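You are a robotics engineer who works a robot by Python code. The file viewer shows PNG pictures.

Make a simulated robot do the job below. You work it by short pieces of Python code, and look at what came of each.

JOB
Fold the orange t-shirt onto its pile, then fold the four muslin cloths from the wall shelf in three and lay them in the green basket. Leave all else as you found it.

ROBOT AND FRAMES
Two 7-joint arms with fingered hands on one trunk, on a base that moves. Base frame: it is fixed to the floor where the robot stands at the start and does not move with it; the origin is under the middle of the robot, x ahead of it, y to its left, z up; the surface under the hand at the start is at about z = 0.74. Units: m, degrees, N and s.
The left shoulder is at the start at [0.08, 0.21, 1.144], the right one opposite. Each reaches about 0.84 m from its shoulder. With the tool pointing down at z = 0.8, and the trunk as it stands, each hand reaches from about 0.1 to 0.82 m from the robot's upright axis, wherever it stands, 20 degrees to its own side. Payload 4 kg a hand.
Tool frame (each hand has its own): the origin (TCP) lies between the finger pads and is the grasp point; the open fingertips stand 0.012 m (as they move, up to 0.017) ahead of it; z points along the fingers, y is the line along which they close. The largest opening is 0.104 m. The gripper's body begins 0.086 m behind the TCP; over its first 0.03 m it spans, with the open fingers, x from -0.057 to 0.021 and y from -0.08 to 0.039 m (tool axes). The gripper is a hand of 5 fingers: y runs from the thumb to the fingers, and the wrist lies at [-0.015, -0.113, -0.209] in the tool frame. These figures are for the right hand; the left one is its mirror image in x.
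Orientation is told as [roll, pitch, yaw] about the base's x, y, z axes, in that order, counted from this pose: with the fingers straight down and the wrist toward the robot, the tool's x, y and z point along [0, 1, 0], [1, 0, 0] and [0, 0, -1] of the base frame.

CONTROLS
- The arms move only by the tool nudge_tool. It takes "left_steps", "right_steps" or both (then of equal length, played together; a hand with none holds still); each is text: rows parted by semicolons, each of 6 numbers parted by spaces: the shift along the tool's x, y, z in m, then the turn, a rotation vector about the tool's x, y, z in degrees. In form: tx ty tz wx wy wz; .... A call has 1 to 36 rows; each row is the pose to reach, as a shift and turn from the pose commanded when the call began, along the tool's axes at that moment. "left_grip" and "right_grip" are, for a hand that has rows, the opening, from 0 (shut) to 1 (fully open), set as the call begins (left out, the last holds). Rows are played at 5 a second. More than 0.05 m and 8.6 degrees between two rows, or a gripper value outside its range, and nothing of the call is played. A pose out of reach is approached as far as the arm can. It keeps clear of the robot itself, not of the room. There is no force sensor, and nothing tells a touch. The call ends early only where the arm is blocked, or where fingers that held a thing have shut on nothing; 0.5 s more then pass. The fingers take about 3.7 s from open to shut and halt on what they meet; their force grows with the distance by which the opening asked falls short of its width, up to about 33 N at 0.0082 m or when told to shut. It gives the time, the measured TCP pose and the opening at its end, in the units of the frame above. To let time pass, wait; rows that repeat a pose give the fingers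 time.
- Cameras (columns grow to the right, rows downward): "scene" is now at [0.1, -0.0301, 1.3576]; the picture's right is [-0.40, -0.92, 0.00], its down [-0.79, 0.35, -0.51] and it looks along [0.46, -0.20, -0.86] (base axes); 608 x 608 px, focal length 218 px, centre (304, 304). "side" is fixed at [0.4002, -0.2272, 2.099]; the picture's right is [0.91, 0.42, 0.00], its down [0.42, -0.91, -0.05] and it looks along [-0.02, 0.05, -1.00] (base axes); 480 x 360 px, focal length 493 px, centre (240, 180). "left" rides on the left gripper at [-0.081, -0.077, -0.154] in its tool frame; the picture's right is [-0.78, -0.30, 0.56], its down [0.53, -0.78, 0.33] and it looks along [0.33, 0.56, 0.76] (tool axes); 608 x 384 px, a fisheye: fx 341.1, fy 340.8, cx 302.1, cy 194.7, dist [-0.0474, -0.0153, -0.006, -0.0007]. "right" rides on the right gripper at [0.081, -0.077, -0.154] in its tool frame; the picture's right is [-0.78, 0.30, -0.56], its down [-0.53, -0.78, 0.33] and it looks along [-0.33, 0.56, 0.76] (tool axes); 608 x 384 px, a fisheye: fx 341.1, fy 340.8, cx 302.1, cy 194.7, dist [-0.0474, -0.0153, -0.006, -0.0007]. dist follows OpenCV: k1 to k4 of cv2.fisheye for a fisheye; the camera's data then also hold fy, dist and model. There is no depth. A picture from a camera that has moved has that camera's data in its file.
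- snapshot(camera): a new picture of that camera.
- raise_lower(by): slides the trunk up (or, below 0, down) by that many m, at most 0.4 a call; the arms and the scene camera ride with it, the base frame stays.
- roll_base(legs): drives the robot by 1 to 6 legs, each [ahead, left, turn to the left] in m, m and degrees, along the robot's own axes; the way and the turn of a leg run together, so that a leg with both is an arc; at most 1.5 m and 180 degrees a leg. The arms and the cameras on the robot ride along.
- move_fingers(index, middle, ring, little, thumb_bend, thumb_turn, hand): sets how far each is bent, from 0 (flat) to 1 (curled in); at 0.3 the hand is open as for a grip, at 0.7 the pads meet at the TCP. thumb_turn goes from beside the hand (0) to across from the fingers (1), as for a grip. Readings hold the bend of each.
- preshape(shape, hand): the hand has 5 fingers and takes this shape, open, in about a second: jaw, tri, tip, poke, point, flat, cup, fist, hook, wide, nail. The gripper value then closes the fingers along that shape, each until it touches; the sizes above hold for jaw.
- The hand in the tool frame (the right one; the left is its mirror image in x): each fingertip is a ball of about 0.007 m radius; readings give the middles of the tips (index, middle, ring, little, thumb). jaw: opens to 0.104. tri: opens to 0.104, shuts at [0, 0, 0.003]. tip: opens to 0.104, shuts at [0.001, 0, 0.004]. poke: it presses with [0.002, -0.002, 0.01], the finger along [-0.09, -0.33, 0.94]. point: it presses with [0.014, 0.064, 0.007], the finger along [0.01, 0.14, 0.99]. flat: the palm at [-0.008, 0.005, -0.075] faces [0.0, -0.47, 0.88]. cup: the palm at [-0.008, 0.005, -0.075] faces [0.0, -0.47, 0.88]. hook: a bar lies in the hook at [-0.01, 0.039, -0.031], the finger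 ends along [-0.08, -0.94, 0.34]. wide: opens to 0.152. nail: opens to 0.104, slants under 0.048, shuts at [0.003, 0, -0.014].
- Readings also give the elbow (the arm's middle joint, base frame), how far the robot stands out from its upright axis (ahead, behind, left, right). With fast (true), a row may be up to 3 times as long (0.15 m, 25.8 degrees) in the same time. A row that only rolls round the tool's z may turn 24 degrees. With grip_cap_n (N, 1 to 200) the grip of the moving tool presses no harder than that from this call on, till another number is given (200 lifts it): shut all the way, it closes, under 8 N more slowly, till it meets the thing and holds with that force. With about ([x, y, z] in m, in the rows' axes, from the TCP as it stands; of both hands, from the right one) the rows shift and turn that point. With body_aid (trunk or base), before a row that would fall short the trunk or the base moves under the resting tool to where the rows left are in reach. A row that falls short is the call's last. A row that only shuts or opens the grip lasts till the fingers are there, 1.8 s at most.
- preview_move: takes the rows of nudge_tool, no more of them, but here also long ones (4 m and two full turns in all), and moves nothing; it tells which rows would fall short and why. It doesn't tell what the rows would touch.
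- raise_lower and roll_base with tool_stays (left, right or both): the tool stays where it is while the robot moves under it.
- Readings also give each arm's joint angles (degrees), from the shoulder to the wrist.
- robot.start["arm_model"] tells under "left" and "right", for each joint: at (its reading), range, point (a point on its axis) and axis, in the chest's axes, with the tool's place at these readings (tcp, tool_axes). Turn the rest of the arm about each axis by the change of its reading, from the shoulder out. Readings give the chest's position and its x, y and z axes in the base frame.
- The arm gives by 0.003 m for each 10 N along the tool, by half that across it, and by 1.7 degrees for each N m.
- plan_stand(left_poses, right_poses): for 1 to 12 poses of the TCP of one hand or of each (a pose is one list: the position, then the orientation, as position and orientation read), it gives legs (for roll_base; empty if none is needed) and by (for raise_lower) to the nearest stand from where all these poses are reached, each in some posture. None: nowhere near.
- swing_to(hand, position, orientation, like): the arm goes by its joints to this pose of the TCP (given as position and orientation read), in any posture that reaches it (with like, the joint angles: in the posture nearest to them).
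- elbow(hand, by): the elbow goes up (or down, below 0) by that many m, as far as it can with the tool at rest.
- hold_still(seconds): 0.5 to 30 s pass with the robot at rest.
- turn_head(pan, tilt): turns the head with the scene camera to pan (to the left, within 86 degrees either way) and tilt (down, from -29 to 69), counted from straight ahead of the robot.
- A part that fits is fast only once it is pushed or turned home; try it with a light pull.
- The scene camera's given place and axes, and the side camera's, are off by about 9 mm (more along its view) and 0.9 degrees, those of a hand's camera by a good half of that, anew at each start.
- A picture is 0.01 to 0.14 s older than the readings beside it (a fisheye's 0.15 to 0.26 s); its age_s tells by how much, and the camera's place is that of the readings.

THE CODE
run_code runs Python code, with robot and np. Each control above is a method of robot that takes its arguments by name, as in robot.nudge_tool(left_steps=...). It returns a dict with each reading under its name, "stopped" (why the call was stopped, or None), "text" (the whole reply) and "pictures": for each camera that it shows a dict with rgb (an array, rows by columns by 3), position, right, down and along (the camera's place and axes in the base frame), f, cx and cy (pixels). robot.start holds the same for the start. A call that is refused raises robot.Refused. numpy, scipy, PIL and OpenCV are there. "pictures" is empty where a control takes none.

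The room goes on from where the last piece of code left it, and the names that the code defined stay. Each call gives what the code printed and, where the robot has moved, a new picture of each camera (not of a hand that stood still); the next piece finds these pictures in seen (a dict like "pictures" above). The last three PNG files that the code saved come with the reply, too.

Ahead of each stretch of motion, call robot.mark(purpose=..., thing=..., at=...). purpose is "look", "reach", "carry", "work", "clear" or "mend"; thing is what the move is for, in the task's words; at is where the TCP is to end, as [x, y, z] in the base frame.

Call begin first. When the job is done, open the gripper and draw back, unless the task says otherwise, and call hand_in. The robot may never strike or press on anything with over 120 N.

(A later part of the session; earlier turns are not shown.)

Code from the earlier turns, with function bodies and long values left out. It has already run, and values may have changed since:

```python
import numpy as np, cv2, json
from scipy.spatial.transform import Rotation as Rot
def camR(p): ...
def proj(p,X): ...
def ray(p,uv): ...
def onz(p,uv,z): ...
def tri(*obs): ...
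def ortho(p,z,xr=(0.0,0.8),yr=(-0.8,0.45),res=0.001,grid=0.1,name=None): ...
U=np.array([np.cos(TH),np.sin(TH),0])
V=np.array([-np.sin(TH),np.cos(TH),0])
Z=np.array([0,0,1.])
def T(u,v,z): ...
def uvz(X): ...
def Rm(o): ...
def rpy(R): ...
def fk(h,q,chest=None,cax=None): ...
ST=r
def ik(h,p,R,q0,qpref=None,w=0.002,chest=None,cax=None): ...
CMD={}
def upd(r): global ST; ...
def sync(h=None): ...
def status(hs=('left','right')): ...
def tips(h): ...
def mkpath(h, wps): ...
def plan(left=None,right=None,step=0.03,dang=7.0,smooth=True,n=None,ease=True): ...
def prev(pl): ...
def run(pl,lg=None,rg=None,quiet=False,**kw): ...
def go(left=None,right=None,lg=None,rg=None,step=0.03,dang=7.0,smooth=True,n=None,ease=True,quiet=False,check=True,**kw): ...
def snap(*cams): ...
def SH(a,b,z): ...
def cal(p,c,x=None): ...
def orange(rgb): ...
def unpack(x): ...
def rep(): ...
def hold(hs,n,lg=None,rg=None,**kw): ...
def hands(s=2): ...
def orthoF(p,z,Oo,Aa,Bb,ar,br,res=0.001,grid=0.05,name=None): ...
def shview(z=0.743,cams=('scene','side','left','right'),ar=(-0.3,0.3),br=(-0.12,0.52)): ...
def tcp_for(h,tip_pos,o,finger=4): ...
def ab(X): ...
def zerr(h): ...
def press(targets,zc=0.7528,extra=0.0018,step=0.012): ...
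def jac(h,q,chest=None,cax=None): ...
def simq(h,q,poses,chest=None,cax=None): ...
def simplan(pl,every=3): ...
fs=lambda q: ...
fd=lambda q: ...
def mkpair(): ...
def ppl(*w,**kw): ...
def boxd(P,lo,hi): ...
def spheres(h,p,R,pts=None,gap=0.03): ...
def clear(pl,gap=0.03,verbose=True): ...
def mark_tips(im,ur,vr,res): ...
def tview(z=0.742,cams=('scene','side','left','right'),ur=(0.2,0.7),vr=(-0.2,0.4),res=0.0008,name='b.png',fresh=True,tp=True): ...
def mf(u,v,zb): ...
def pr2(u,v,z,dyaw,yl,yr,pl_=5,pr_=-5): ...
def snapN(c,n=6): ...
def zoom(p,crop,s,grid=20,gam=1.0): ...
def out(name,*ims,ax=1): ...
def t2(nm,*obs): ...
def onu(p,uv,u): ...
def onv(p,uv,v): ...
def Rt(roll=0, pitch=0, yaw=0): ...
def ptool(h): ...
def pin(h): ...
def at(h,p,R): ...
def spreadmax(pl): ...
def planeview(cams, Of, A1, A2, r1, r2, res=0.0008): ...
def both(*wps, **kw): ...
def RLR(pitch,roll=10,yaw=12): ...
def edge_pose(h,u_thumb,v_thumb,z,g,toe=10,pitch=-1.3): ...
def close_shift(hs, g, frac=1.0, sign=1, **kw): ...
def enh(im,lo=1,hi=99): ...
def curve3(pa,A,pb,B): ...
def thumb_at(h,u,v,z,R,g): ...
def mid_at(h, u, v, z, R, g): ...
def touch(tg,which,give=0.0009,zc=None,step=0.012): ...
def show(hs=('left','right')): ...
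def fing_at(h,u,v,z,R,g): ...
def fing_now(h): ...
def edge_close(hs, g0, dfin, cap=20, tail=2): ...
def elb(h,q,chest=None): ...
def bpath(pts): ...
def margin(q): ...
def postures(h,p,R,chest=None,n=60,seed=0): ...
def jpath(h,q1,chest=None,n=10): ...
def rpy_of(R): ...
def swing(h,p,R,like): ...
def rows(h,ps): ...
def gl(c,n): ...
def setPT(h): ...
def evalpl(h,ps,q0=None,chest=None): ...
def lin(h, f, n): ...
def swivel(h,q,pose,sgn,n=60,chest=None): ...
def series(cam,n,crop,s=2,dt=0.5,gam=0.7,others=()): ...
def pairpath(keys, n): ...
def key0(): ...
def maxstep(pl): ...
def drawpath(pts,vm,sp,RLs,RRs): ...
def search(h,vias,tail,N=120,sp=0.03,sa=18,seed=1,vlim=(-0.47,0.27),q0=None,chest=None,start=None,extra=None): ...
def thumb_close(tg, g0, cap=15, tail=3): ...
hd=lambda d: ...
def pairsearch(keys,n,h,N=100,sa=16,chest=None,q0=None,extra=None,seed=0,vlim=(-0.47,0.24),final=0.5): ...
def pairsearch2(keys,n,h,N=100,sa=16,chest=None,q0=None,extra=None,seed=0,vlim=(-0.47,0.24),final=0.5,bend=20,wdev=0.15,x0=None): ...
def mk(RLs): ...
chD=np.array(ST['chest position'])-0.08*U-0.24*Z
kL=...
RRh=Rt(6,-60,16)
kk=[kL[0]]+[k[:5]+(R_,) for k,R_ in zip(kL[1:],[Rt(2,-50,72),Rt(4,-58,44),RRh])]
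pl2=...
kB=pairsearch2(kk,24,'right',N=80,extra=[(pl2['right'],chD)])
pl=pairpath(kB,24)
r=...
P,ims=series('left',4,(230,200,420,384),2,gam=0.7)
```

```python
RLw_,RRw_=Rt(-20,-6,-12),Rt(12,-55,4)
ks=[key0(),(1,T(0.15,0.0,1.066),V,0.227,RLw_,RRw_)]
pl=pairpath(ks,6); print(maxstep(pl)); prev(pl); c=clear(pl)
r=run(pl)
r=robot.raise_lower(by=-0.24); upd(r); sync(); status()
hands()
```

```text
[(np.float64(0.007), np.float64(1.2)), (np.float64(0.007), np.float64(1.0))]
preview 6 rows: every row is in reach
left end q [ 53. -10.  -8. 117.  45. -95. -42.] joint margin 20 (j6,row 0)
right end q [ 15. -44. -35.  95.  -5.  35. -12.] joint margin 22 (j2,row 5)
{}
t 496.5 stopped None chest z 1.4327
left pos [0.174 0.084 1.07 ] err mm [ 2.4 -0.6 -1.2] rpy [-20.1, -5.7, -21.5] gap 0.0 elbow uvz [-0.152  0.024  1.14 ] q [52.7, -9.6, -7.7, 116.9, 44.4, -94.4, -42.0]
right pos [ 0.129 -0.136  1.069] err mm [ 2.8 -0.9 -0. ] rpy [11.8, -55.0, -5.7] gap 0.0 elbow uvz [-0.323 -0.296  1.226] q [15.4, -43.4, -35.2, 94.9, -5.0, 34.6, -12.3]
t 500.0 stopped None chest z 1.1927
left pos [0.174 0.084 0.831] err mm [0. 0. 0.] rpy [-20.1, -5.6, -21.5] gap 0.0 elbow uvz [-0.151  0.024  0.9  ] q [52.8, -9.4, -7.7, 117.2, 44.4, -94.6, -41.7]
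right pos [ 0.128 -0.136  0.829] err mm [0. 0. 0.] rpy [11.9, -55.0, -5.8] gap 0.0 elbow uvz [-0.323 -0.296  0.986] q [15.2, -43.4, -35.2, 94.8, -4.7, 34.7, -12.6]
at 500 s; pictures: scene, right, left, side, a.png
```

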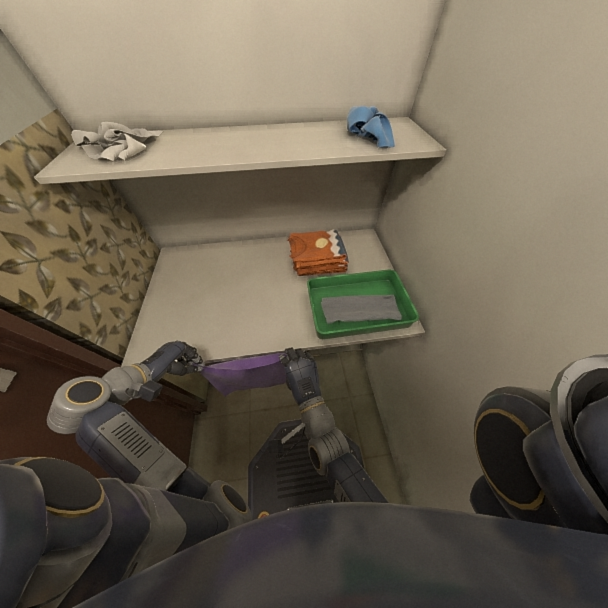

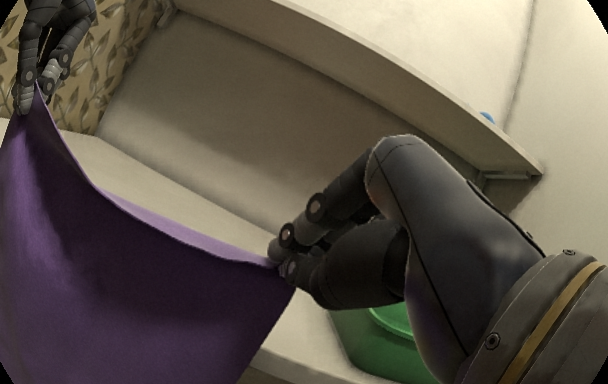

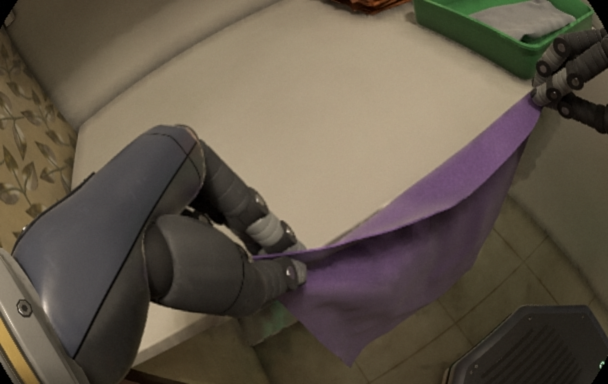

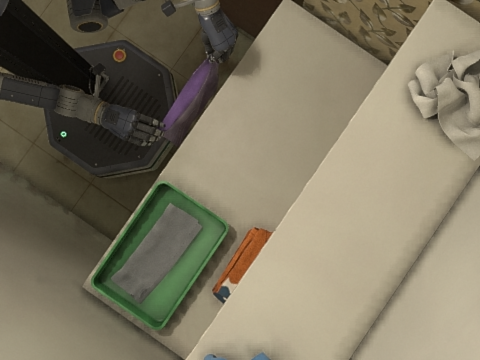

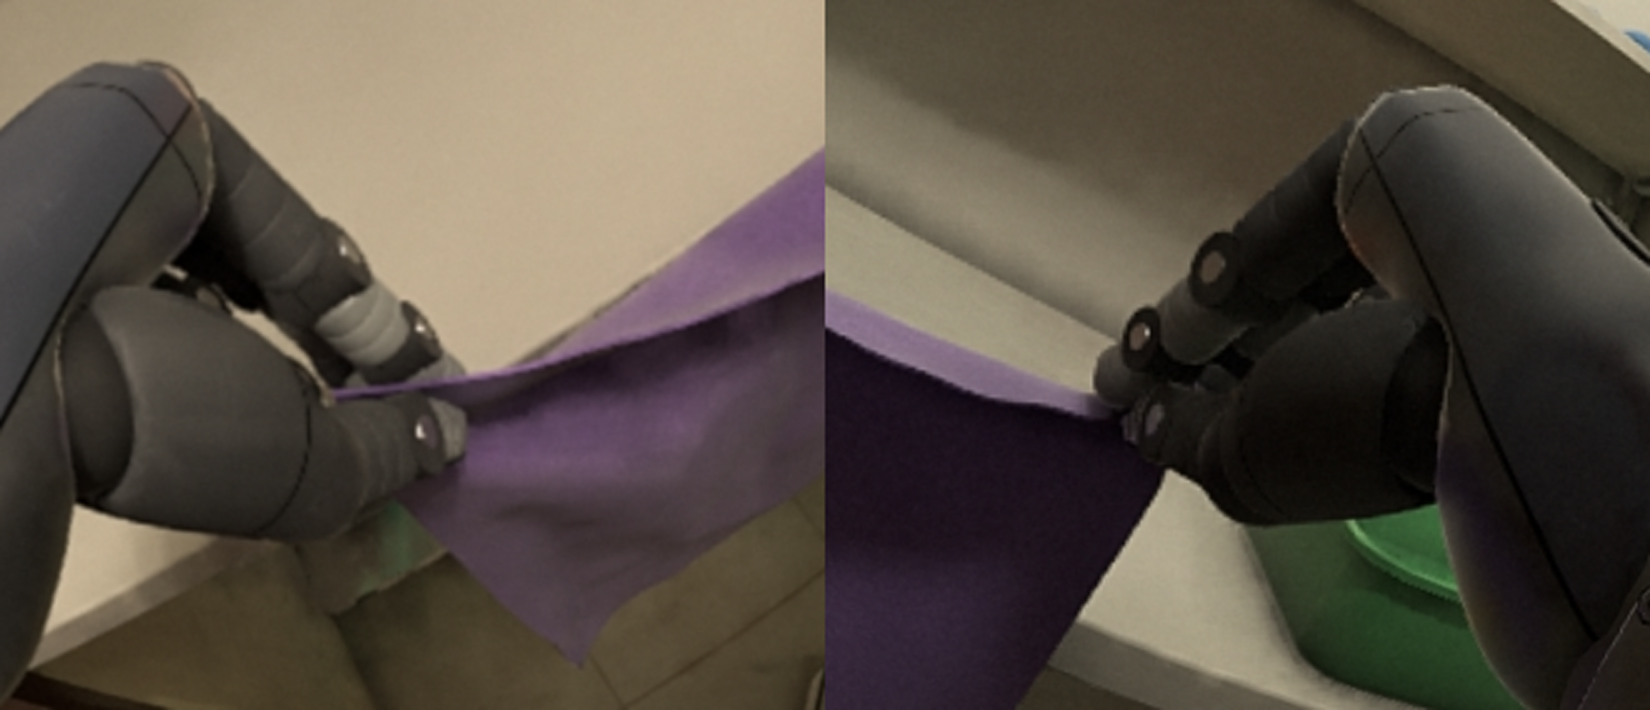

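```python
RLw_,RRw_=Rt(-20,-12,-12),Rt(8,-48,4)
ks=[key0(),(0.5,T(0.31,0.0,0.81),V,0.227,Rt(-20,-9,-12),Rt(10,-52,4)),(1,T(0.464,0.0,0.803),V,0.227,RLw_,RRw_)]
pl=pairpath(ks,19); print(maxstep(pl)); prev(pl); c=clear(pl)
for h in ('left','right'):
    qs,es,m=evalpl(h,pl[h]); print(h,round(m),np.round(qs[-1]),es[-1],es[:,1].min(),es[:,1].max())
if c>0.012:
    robot.mark(purpose='work',thing='purple muslin cloth',at=list(map(float,pl['right'][-1][0])))
    r=run(pl)
    tview(0.743,cams=('scene','side'),ur=(0.12,0.55),vr=(-0.25,0.25))
```

```text
[(np.float64(0.02), np.float64(0.4)), (np.float64(0.02), np.float64(0.5))]
preview 19 rows: every row is in reach
left end q [ 28.  40. -19.  52.  54. -56. -33.] joint margin 22 (j6,row 0)
right end q [ 125.  -27. -129.   56.   -7.   11.   -9.] joint margin -18 (j1,row 18)
{'pile': (0.044, 'right', 'hand', 18), 'basket': (0.024, 'right', 'wrist', 15)}
left 22 [ 28.  40. -19.  52.  54. -56. -33.] [0.045 0.166 0.95 ] 0.03287303767559235 0.16558555574175166
right -18 [ 125.  -27. -129.   56.   -7.   11.   -9.] [-0.052 -0.231  0.92 ] -0.2921719752410022 -0.2313379935441269
t 506.6 stopped None chest z 1.1923
left pos [0.481 0.031 0.809] err mm [ 0.7 -1.1  0. ] rpy [-20.1, -12.0, -21.8] gap 0.0 elbow uvz [0.044 0.164 0.947] q [28.0, 39.0, -18.5, 53.8, 53.9, -56.9, -32.9]
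right pos [ 0.435 -0.186  0.805] err mm [-0.3  1.4 -1.2] rpy [8.3, -48.0, -5.6] gap 0.0 elbow uvz [-0.011 -0.341  0.909] q [-7.6, 22.5, -31.2, 57.1, 83.1, 24.3, -62.2]
at 507 s; pictures: scene, right, left, side, b.png
```

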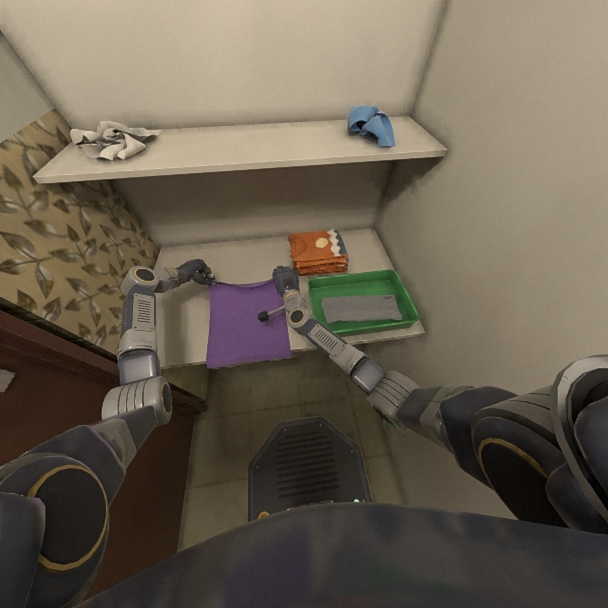

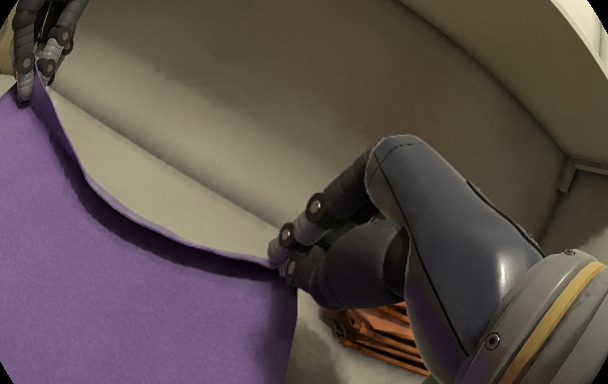

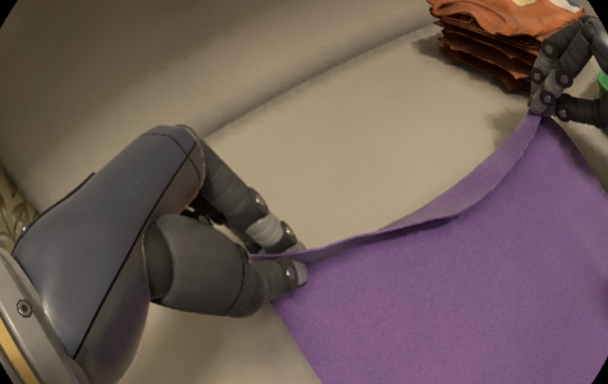

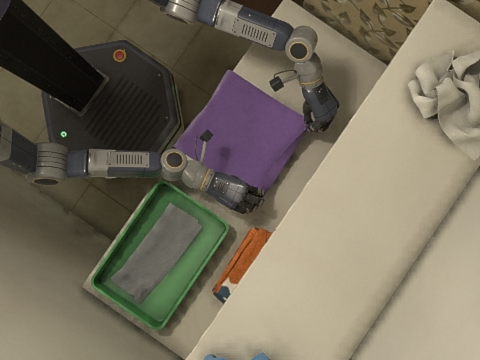

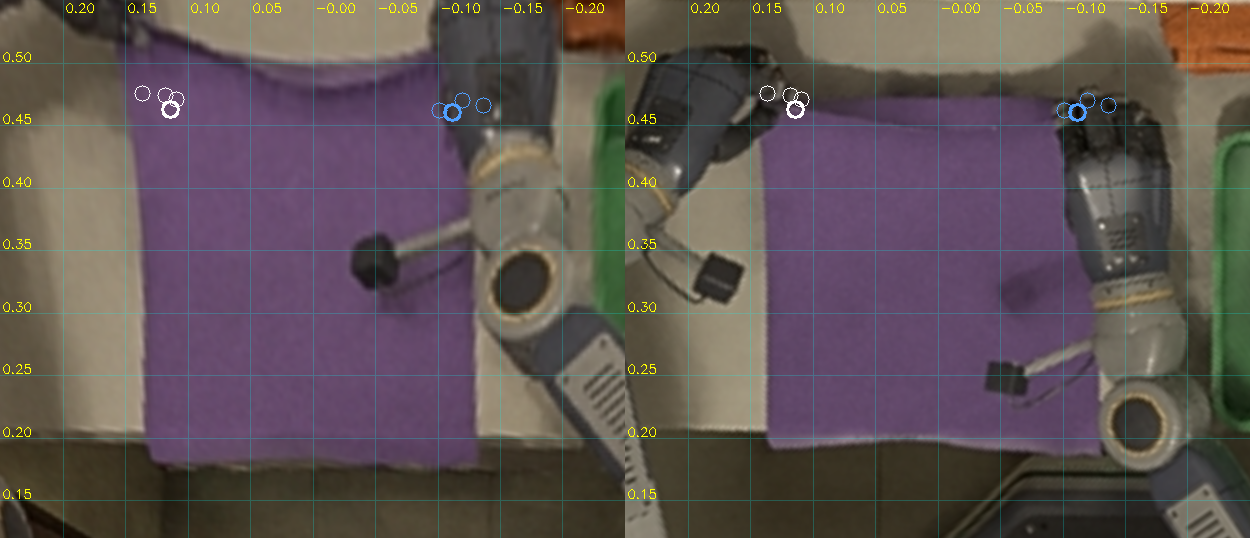

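```python
RLe,RRe=Rt(-12,-30,-20),Rt(6,-38,9)
def arc(pts,RLs,RRs,vm=0.0,sp=0.227):
    ks=[key0()]; L=[0]; P_=[uvz(ks[0][1])[[0,2]]]+[np.array(p) for p in pts]
    for i in range(1,len(P_)): L.append(L[-1]+np.linalg.norm(P_[i]-P_[i-1]))
    from scipy.spatial.transform import Slerp
    sl=Slerp([0,1],Rot.from_matrix([CMD['left'][1],RLs])); sr=Slerp([0,1],Rot.from_matrix([CMD['right'][1],RRs]))
    for l,(u,z) in zip(L[1:],pts):
        f=l/L[-1]; ks.append((f,T(u,vm,z),V,sp,sl(f).as_matrix(),sr(f).as_matrix()))
    return ks
pl=pairpath(arc([(0.44,0.819),(0.402,0.829),(0.362,0.82),(0.333,0.799),(0.313,0.775)],RLe,RRe),14); print(maxstep(pl)); prev(pl); c=clear(pl)
ok=True
for h in ('left','right'):
    qs,es,m=evalpl(h,pl[h]); print(h,round(m),np.round(qs[-1]),es[-1],es[:,1].min(),es[:,1].max()); ok&=es[:,1].min()>-0.48
if c>0.008 and ok:
    r=run(pl)
    tview(0.747,cams=('scene','side'),ur=(0.12,0.55),vr=(-0.25,0.25)); hands()
```

```text
[(np.float64(0.015), np.float64(1.7)), (np.float64(0.015), np.float64(0.9))]
preview 14 rows: every row is in reach
left end q [ 45.   4. -14.  84.  67. -63. -69.] joint margin 52 (j6,row 8)
right end q [  -9.   -3.  -27.   85.  108.   22. -100.] joint margin 49 (j5,row 8)
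{'table': (0.043, 'right', 'thumb', 13), 'basket': (0.032, 'right', 'wrist', 0)}
left 52 [ 45.   4. -14.  84.  67. -63. -69.] [-0.11   0.081  0.891] 0.08061186099064328 0.1636796733935953
right 49 [  -9.   -3.  -27.   85.  108.   22. -100.] [-0.141 -0.356  0.894] -0.3563186466466406 -0.33938823986877453
t 510.0 stopped None chest z 1.1923
left pos [0.33  0.056 0.781] err mm [ 0.9 -0.7 -0.7] rpy [-12.1, -30.4, -29.8] gap 0.0 elbow uvz [-0.111  0.079  0.892] q [43.6, 3.6, -12.3, 83.8, 67.8, -62.6, -70.3]
right pos [ 0.287 -0.162  0.778] err mm [-0.7  1.  -0.8] rpy [6.1, -37.8, -0.6] gap 0.0 elbow uvz [-0.143 -0.357  0.894] q [-9.1, -3.3, -26.8, 85.0, 108.6, 22.3, -100.8]
at 510 s; pictures: scene, right, left, side, b.png, a.png
```

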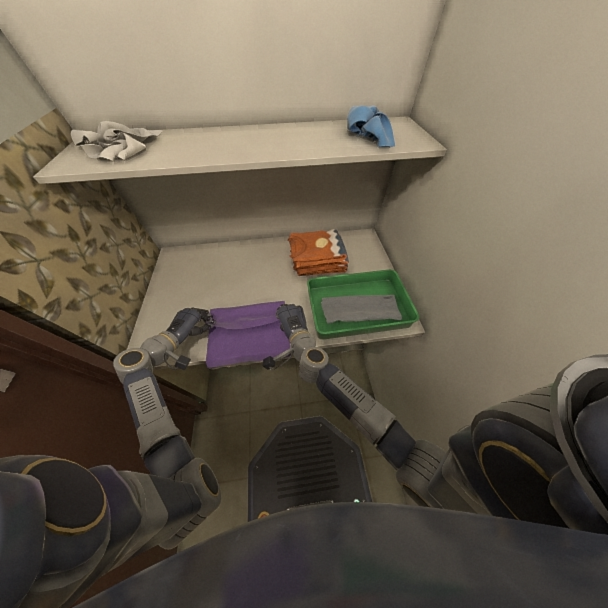

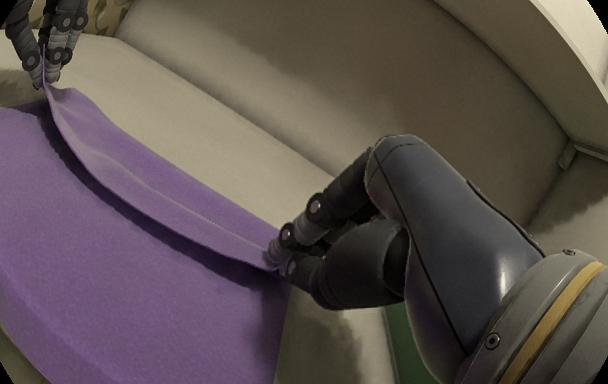

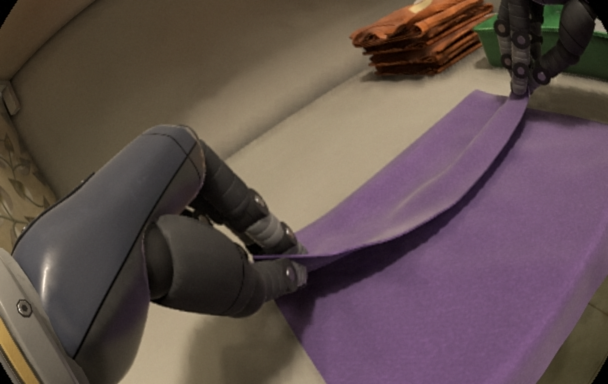

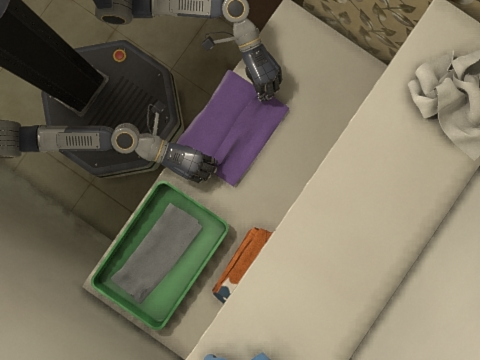

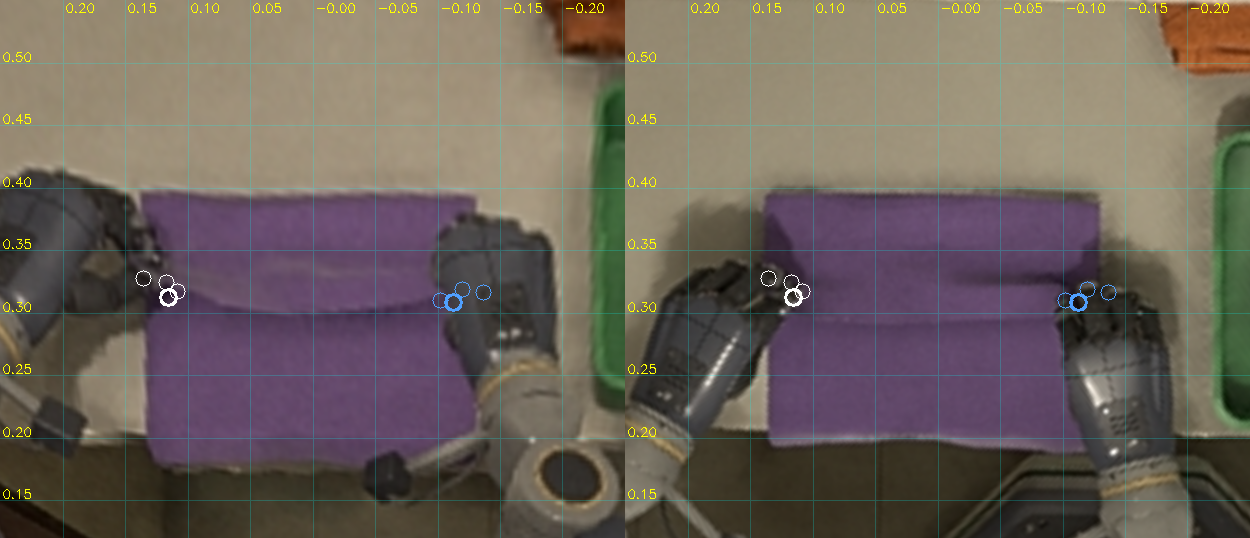

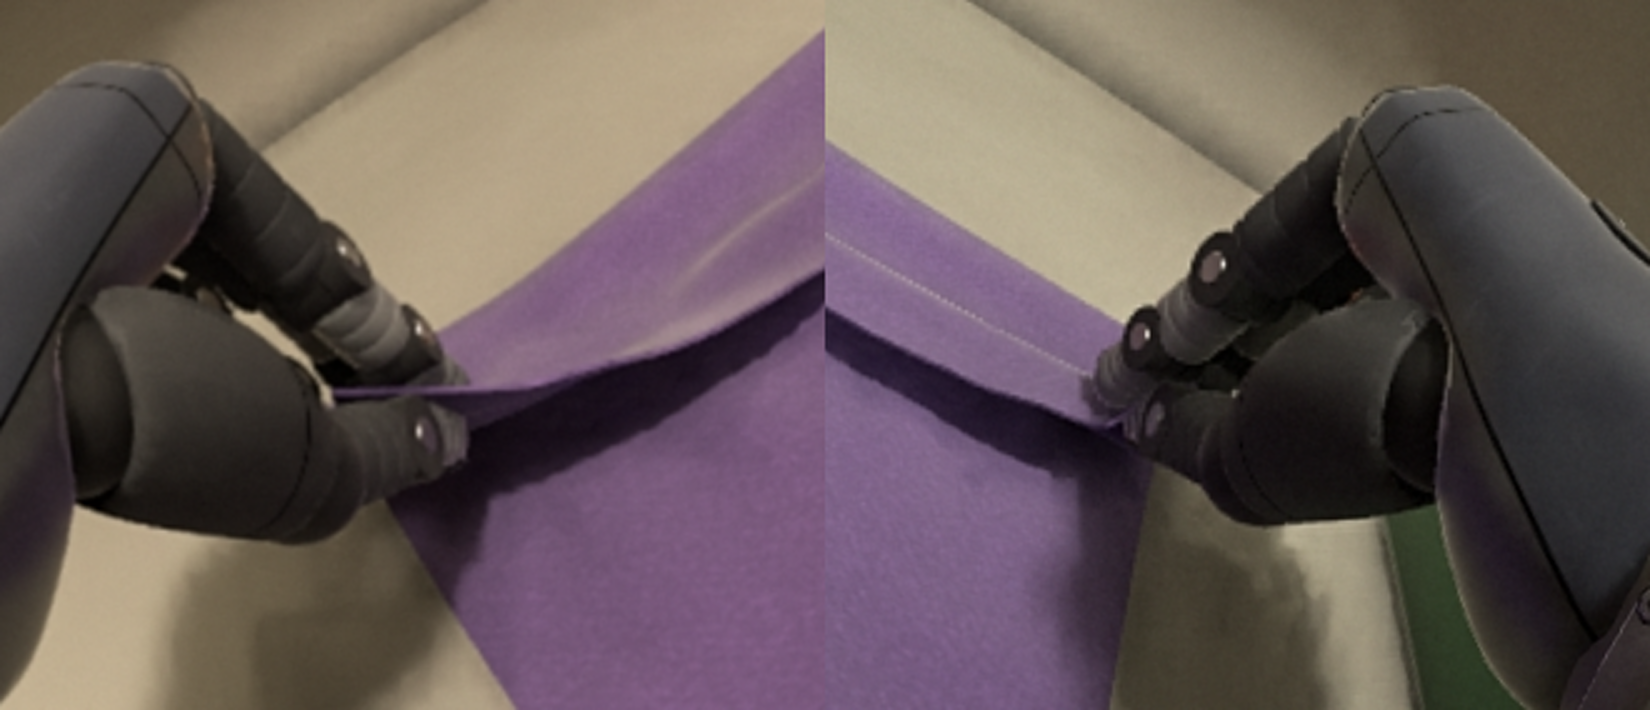

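```python
EL,ER=Rt(0,-56,-12),Rt(0,-56,12)
(pl_,Rl_),(pr_,Rr_)=CMD['left'],CMD['right']
sv=dict(CMD)
CMD['left']=(pl_+0.004*Z,Rl_); CMD['right']=(pr_+0.004*Z,Rr_)
pl=plan(left=[(pl_-0.035*U+0.025*Z+0.008*V,Rt(-10,-34,-19)),thumb_at('left',0.19,0.12,0.785,Rt(-4,-47,-15),0.42),thumb_at('left',0.155,0.116,0.745,EL,0.42),thumb_at('left',0.16,0.114,0.704,EL,0.42)],
        right=[(pr_-0.035*U+0.025*Z-0.004*V,Rt(5,-41,10)),thumb_at('right',0.19,-0.113,0.785,Rt(2,-50,11),0.42),thumb_at('right',0.155,-0.111,0.745,ER,0.42),thumb_at('right',0.16,-0.109,0.704,ER,0.42)],step=0.022)
CMD.update(sv)
for h,(p,R) in (('left',(pl_,Rl_)),('right',(pr_,Rr_))):
    pl[h]=[(p+0.001*k*Z,R) for k in range(1,5)]+pl[h]
print(maxstep(pl)); prev(pl); c=clear(pl)
ok=True
for h in ('left','right'):
    qs,es,m=evalpl(h,pl[h]); print(h,round(m),np.round(qs[-1]),es[-1],es[:,1].min(),es[:,1].max()); ok&=es[:,1].min()>-0.48 and m>5
if c>0.008 and ok:
    robot.mark(purpose='reach',thing='purple muslin cloth',at=list(map(float,T(0.2,-0.11,0.75))))
    r=run(pl,lg=0.42,rg=0.42)
    tview(0.745,cams=('scene','side'),ur=(0.12,0.45),vr=(-0.25,0.25)); hands()
```

```text
[(np.float64(0.024), np.float64(4.8)), (np.float64(0.024), np.float64(2.8))]
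preview 15 rows: every row is in reach
left end q [  59.  -23.    1.   75.  104.  -78. -130.] joint margin 37 (j6,row 14)
right end q [-25. -15. -30.  68.  51.  58. -45.] joint margin 44 (j2,row 10)
{'table': (0.044, 'right', 'thumb', 0)}
left 37 [  59.  -23.    1.   75.  104.  -78. -130.] [-0.178 -0.039  0.924] -0.05510860370753451 0.08096004875168368
right 44 [-25. -15. -30.  68.  51.  58. -45.] [-0.19  -0.39   0.907] -0.40087841454988354 -0.3563306939970886
t 513.6 stopped None chest z 1.193
left pos [0.191 0.08  0.73 ] err mm [ 0.9 -0.6 -0.4] rpy [0.3, -56.5, -22.0] gap 0.0428 elbow uvz [-0.174 -0.04   0.924] q [60.7, -22.8, 0.5, 73.7, 103.8, -79.3, -131.0]
right pos [ 0.153 -0.134  0.73 ] err mm [-0.5  0.3  0.4] rpy [0.2, -56.0, 2.2] gap 0.0434 elbow uvz [-0.189 -0.391  0.907] q [-25.5, -14.6, -30.3, 67.8, 51.3, 58.5, -45.6]
at 514 s; pictures: scene, right, left, side, b.png, a.png
```

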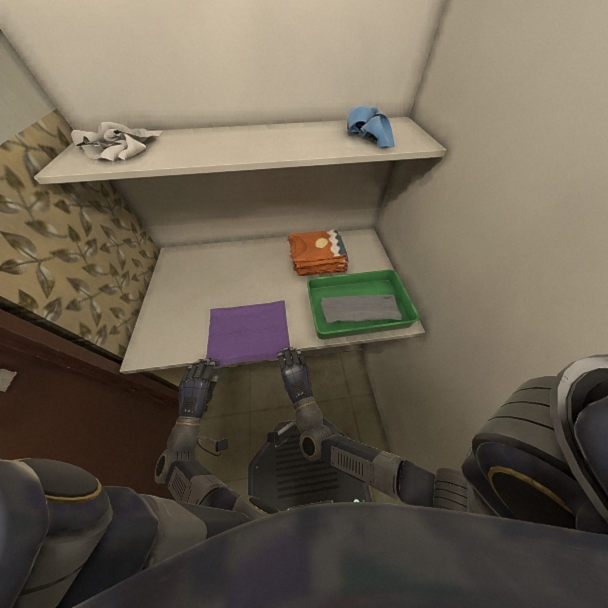

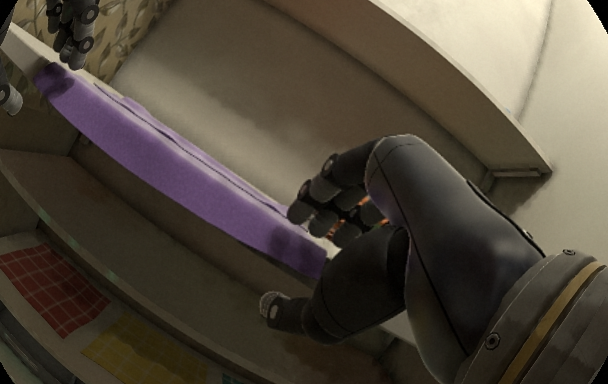

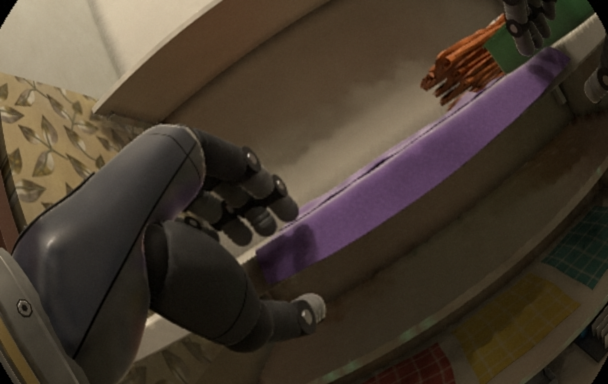

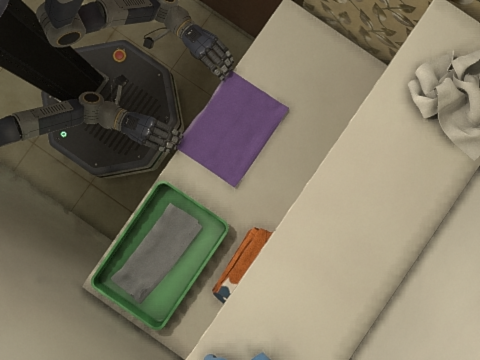

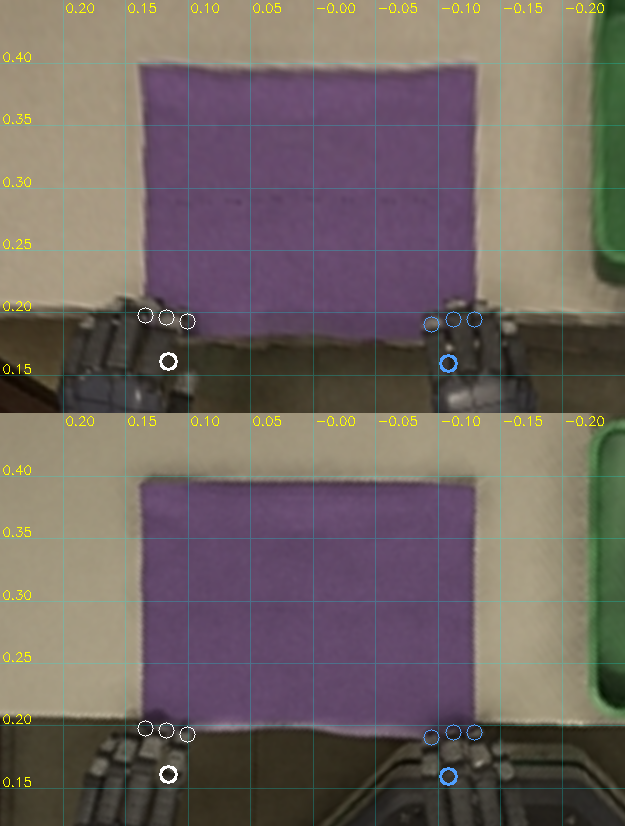

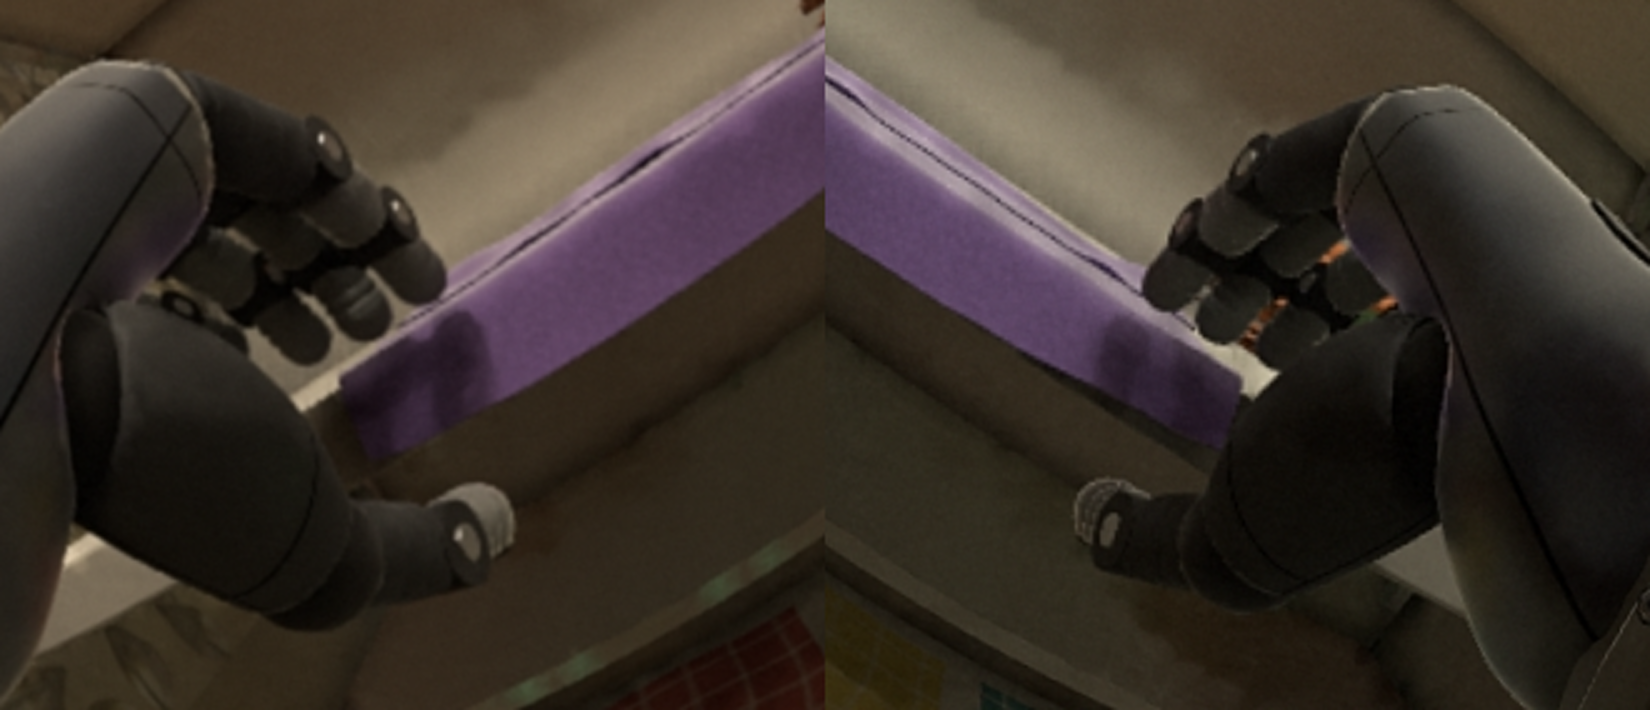

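```python
Lb=cal(snapN('left',4),'left'); Rb=cal(snapN('right',4),'right'); Dc=cal(snapN('side',4),'side'); Sc=cal(snapN('scene',4),'scene')
out('a.png',zoom(Lb,(235,215,345,305),8,gam=0.55),zoom(Rb,(15,40,105,130),8,gam=0.55))
out('b.png',zoom(Rb,(245,205,345,300),8,gam=0.55),zoom(Lb,(505,25,595,120),8,gam=0.55))
```

```text
at 514 s; pictures: a.png, b.png
```

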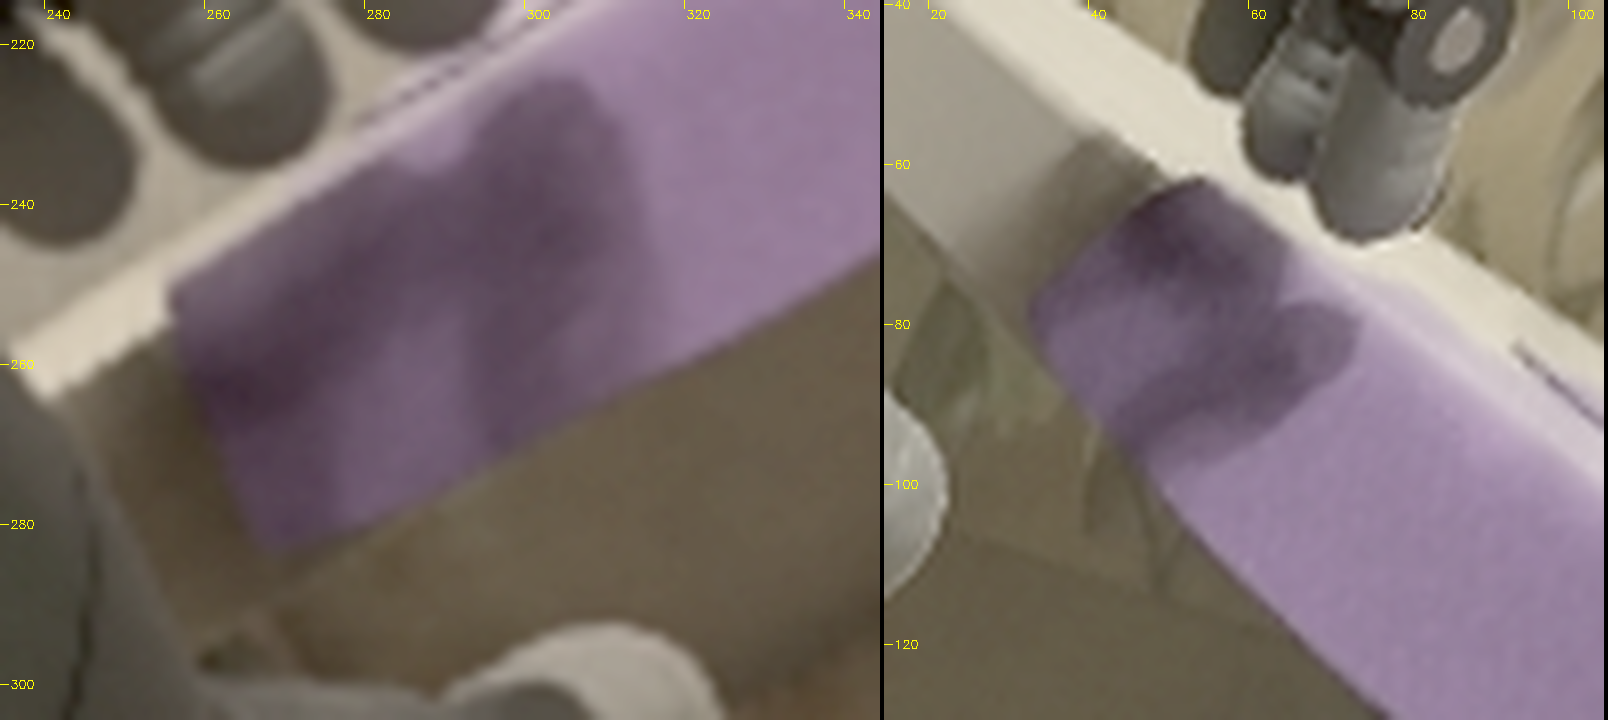

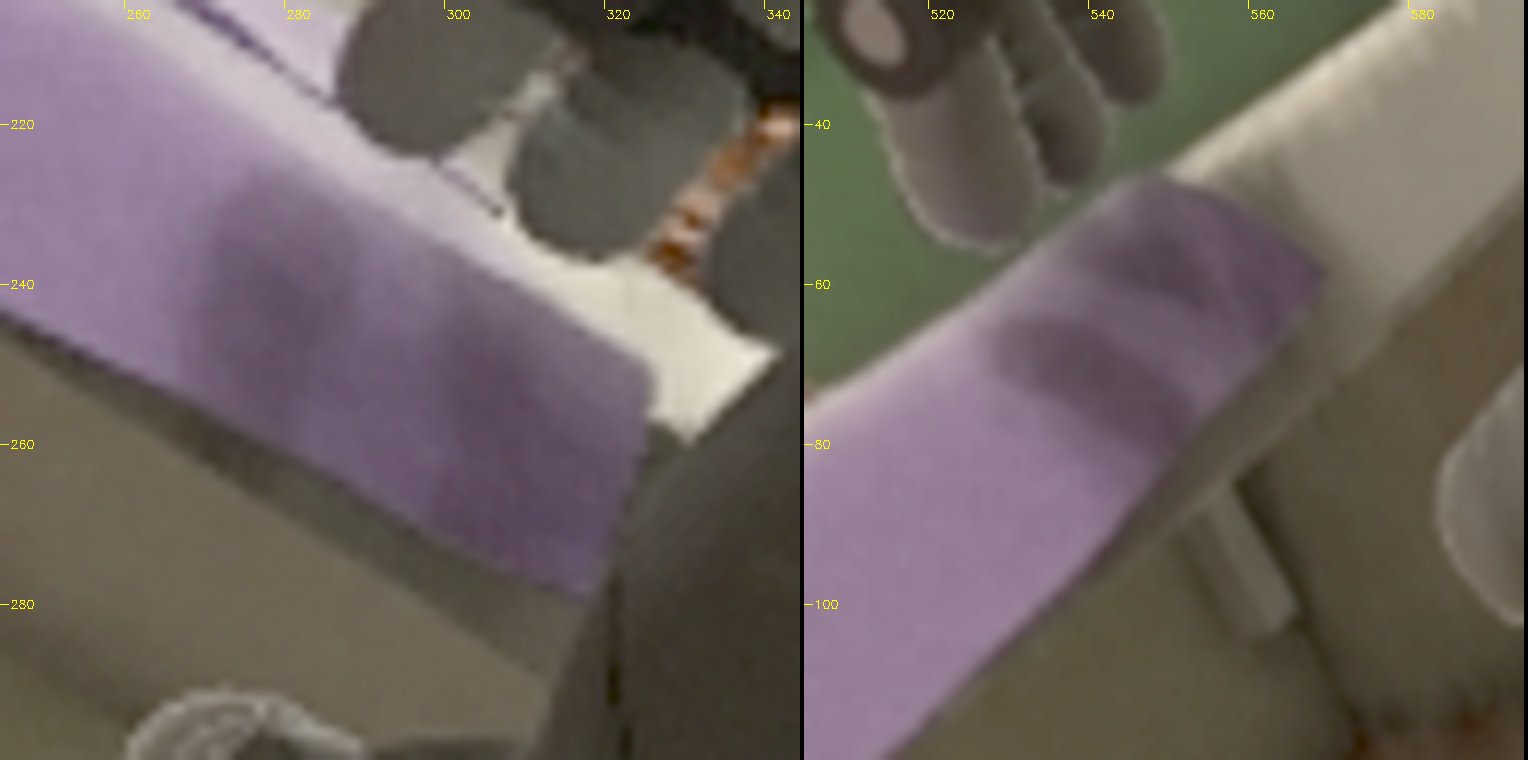

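```python
t2('L corner',(Lb,(267.5,283.5)),(Rb,(32,79)))
t2('L bend',(Lb,(255.3,251)),(Rb,(53,61.7)))
t2('R corner',(Rb,(318.5,279.5)),(Lb,(569.8,58.5)))
t2('R bend',(Rb,(326,251)),(Lb,(549,46)))
# hem line at the pinch places: intersect the two cameras' planes
def hemline(pa,A,pb,B):
    def pln(p,Ls):
        r=[onu(p,q,0.19)-p['position'] for q in Ls]; n=np.cross(*r); return n/np.linalg.norm(n),p['position']
    n1,c1=pln(pa,A); n2,c2=pln(pb,B); return n1,c1,n2,c2
for nm,args,v_ in (('L',(Lb,[(280,280),(320,258)],Dc,None),0.113),):
    pass
out('a.png',zoom(Dc,(205,60,250,105),12,grid=10),zoom(Dc,(162,118,207,163),12,grid=10))
```

```text
L corner [0.196 0.136 0.723] [3.1 3.1]
L bend [0.208 0.135 0.743] [3.3 3.3]
R corner [ 0.179 -0.129  0.727] [3.1 3.1]
R bend [ 0.193 -0.127  0.743] [2.8 2.8]
at 514 s; pictures: a.png
```

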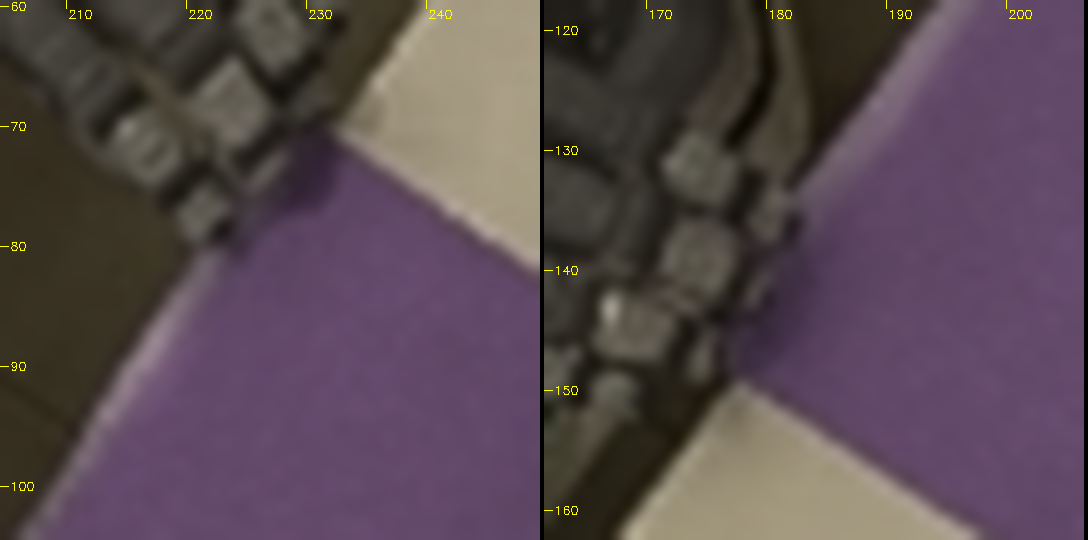

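```python
uL,uR,vLp,vRp=0.197,0.1942,0.117,-0.111
W=[(-0.027,0.704),(-0.014,0.704),(-0.004,0.7045),(0,0.707),(0,0.713),(0,0.720),(0,0.727)]
pl={'left':[thumb_at('left',uL+du,vLp,z,EL,0.42) for du,z in W],'right':[thumb_at('right',uR+du,vRp,z,ER,0.42) for du,z in W]}
prev(pl); r=run(pl); show(); hands()
```

```text
preview 7 rows: every row is in reach
t 516.1 stopped None chest z 1.193
left pos [0.228 0.076 0.752] err mm [ 0.8 -1.3 -0.8] rpy [0.3, -56.4, -22.0] gap 0.0428 elbow uvz [-0.174 -0.034  0.921] q [60.2, -21.6, -5.7, 78.3, 104.5, -71.6, -126.8]
right pos [ 0.186 -0.141  0.752] err mm [-0.7  1.1 -0.7] rpy [0.1, -55.9, 2.2] gap 0.0434 elbow uvz [-0.187 -0.387  0.906] q [-23.9, -13.7, -26.8, 72.7, 50.9, 51.0, -47.6]
left gap 0.0428 zerr -0.0008 [[0.2294, 0.1022, 0.7738], [0.2329, 0.1194, 0.7735], [0.2349, 0.1362, 0.7773], [0.228, 0.1528, 0.7855], [0.198, 0.1171, 0.7256]]
right gap 0.0434 zerr -0.0007 [[0.2245, -0.0966, 0.7738], [0.2285, -0.1144, 0.7744], [0.2284, -0.131, 0.7756], [0.2231, -0.1465, 0.785], [0.193, -0.1104, 0.7255]]
at 516 s; pictures: scene, right, left, side, a.png
```

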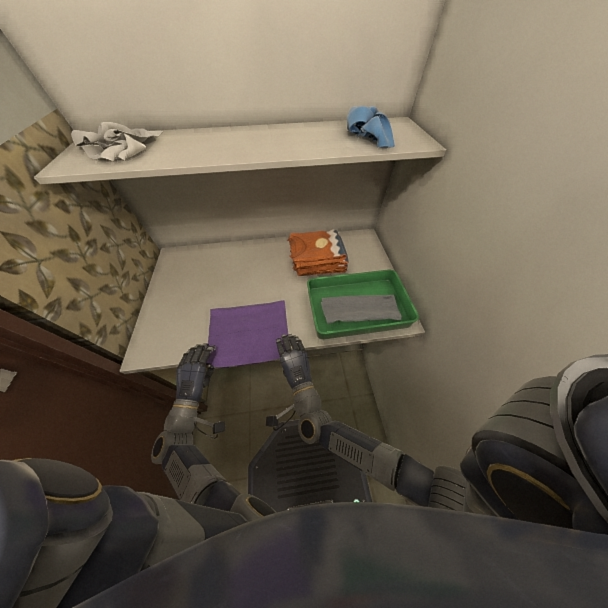

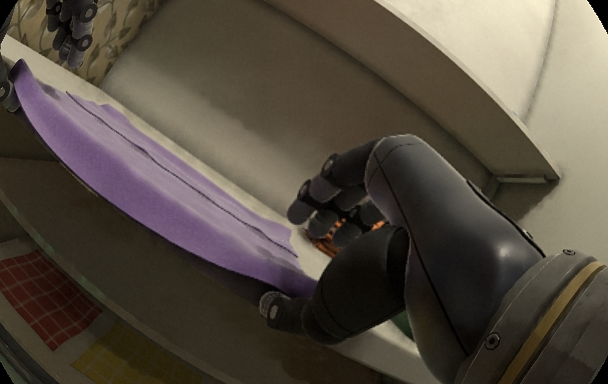

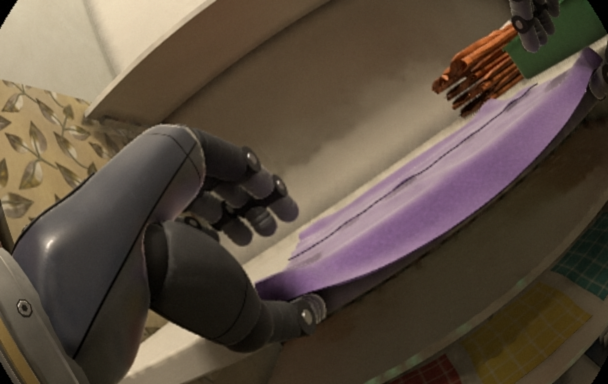

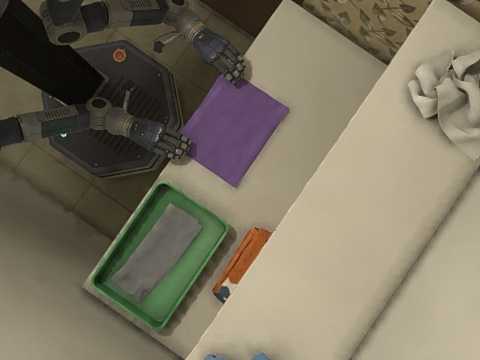

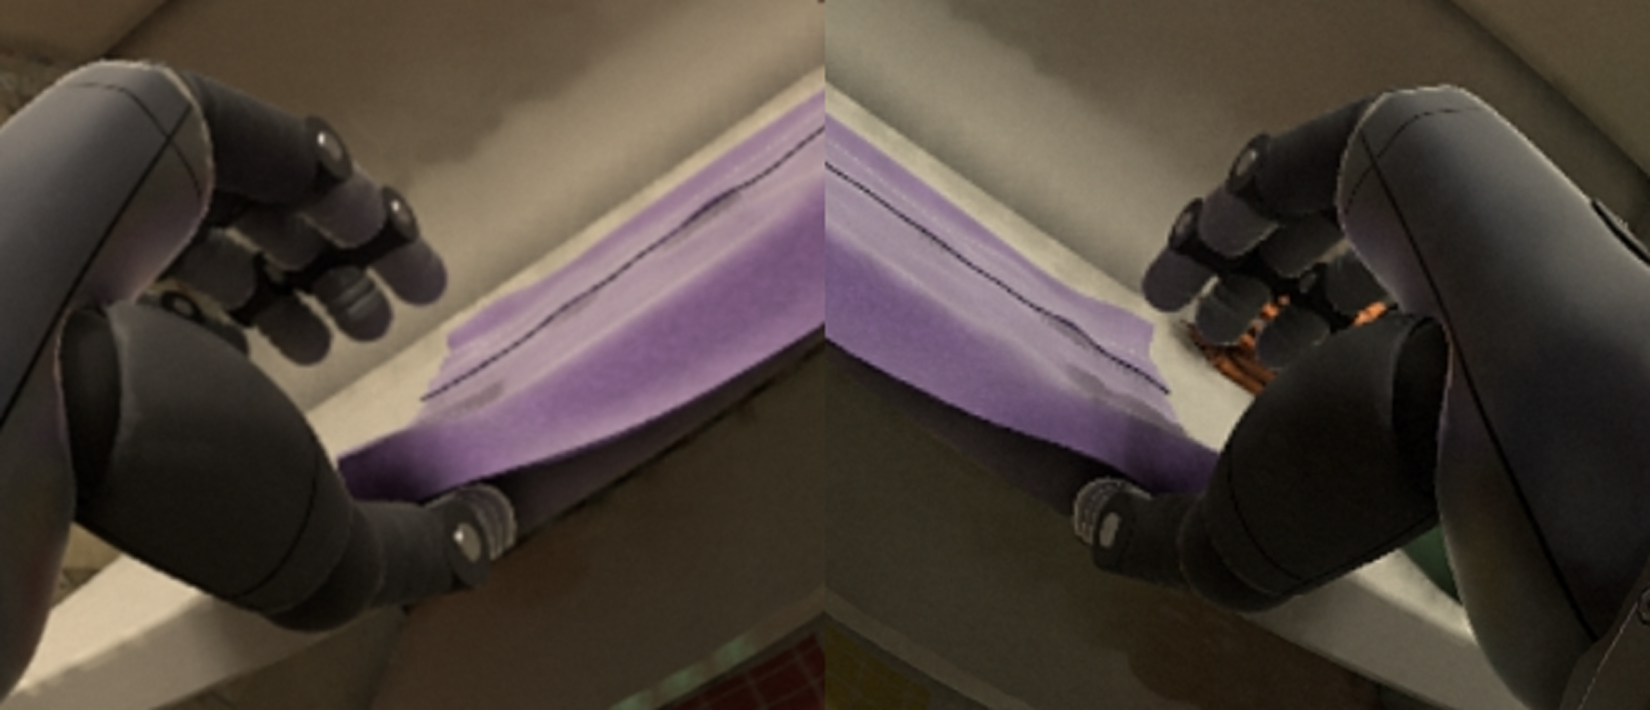

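```python
def hemclose(us,vs,z0=0.727,z1=0.747,g0=0.42,cap=15,Rs=None):
    n=int(np.ceil(g0*3.7/0.2)); pl={}
    for h in us:
        R_=CMD[h][1]; ps=[]
        for k in range(1,n+4):
            f=min(1,k/n); ps.append(thumb_at(h,us[h]-0.001*min(1,3*f)+0.003*max(0,f-0.7)/0.3,vs[h],z0+(z1-z0)*f,R_,g0*(1-f)))
        pl[h]=ps
    return run(pl,lg=0 if 'left' in us else None,rg=0 if 'right' in us else None,grip_cap_n=cap,quiet=True)
r=hemclose({'left':uL,'right':uR},{'left':vLp,'right':vRp}); show(); hands()
```

```text
left gap 0.0 zerr -0.0004 [[0.2044, 0.1093, 0.7545], [0.2077, 0.126, 0.7516], [0.2071, 0.1431, 0.7538], [0.2013, 0.1592, 0.7617], [0.1984, 0.1168, 0.7424]]
right gap 0.0 zerr -0.0005 [[0.2013, -0.1061, 0.7545], [0.2037, -0.1204, 0.7529], [0.2021, -0.1377, 0.7539], [0.1968, -0.154, 0.7614], [0.197, -0.1126, 0.7462]]
at 519 s; pictures: scene, right, left, side, a.png
```

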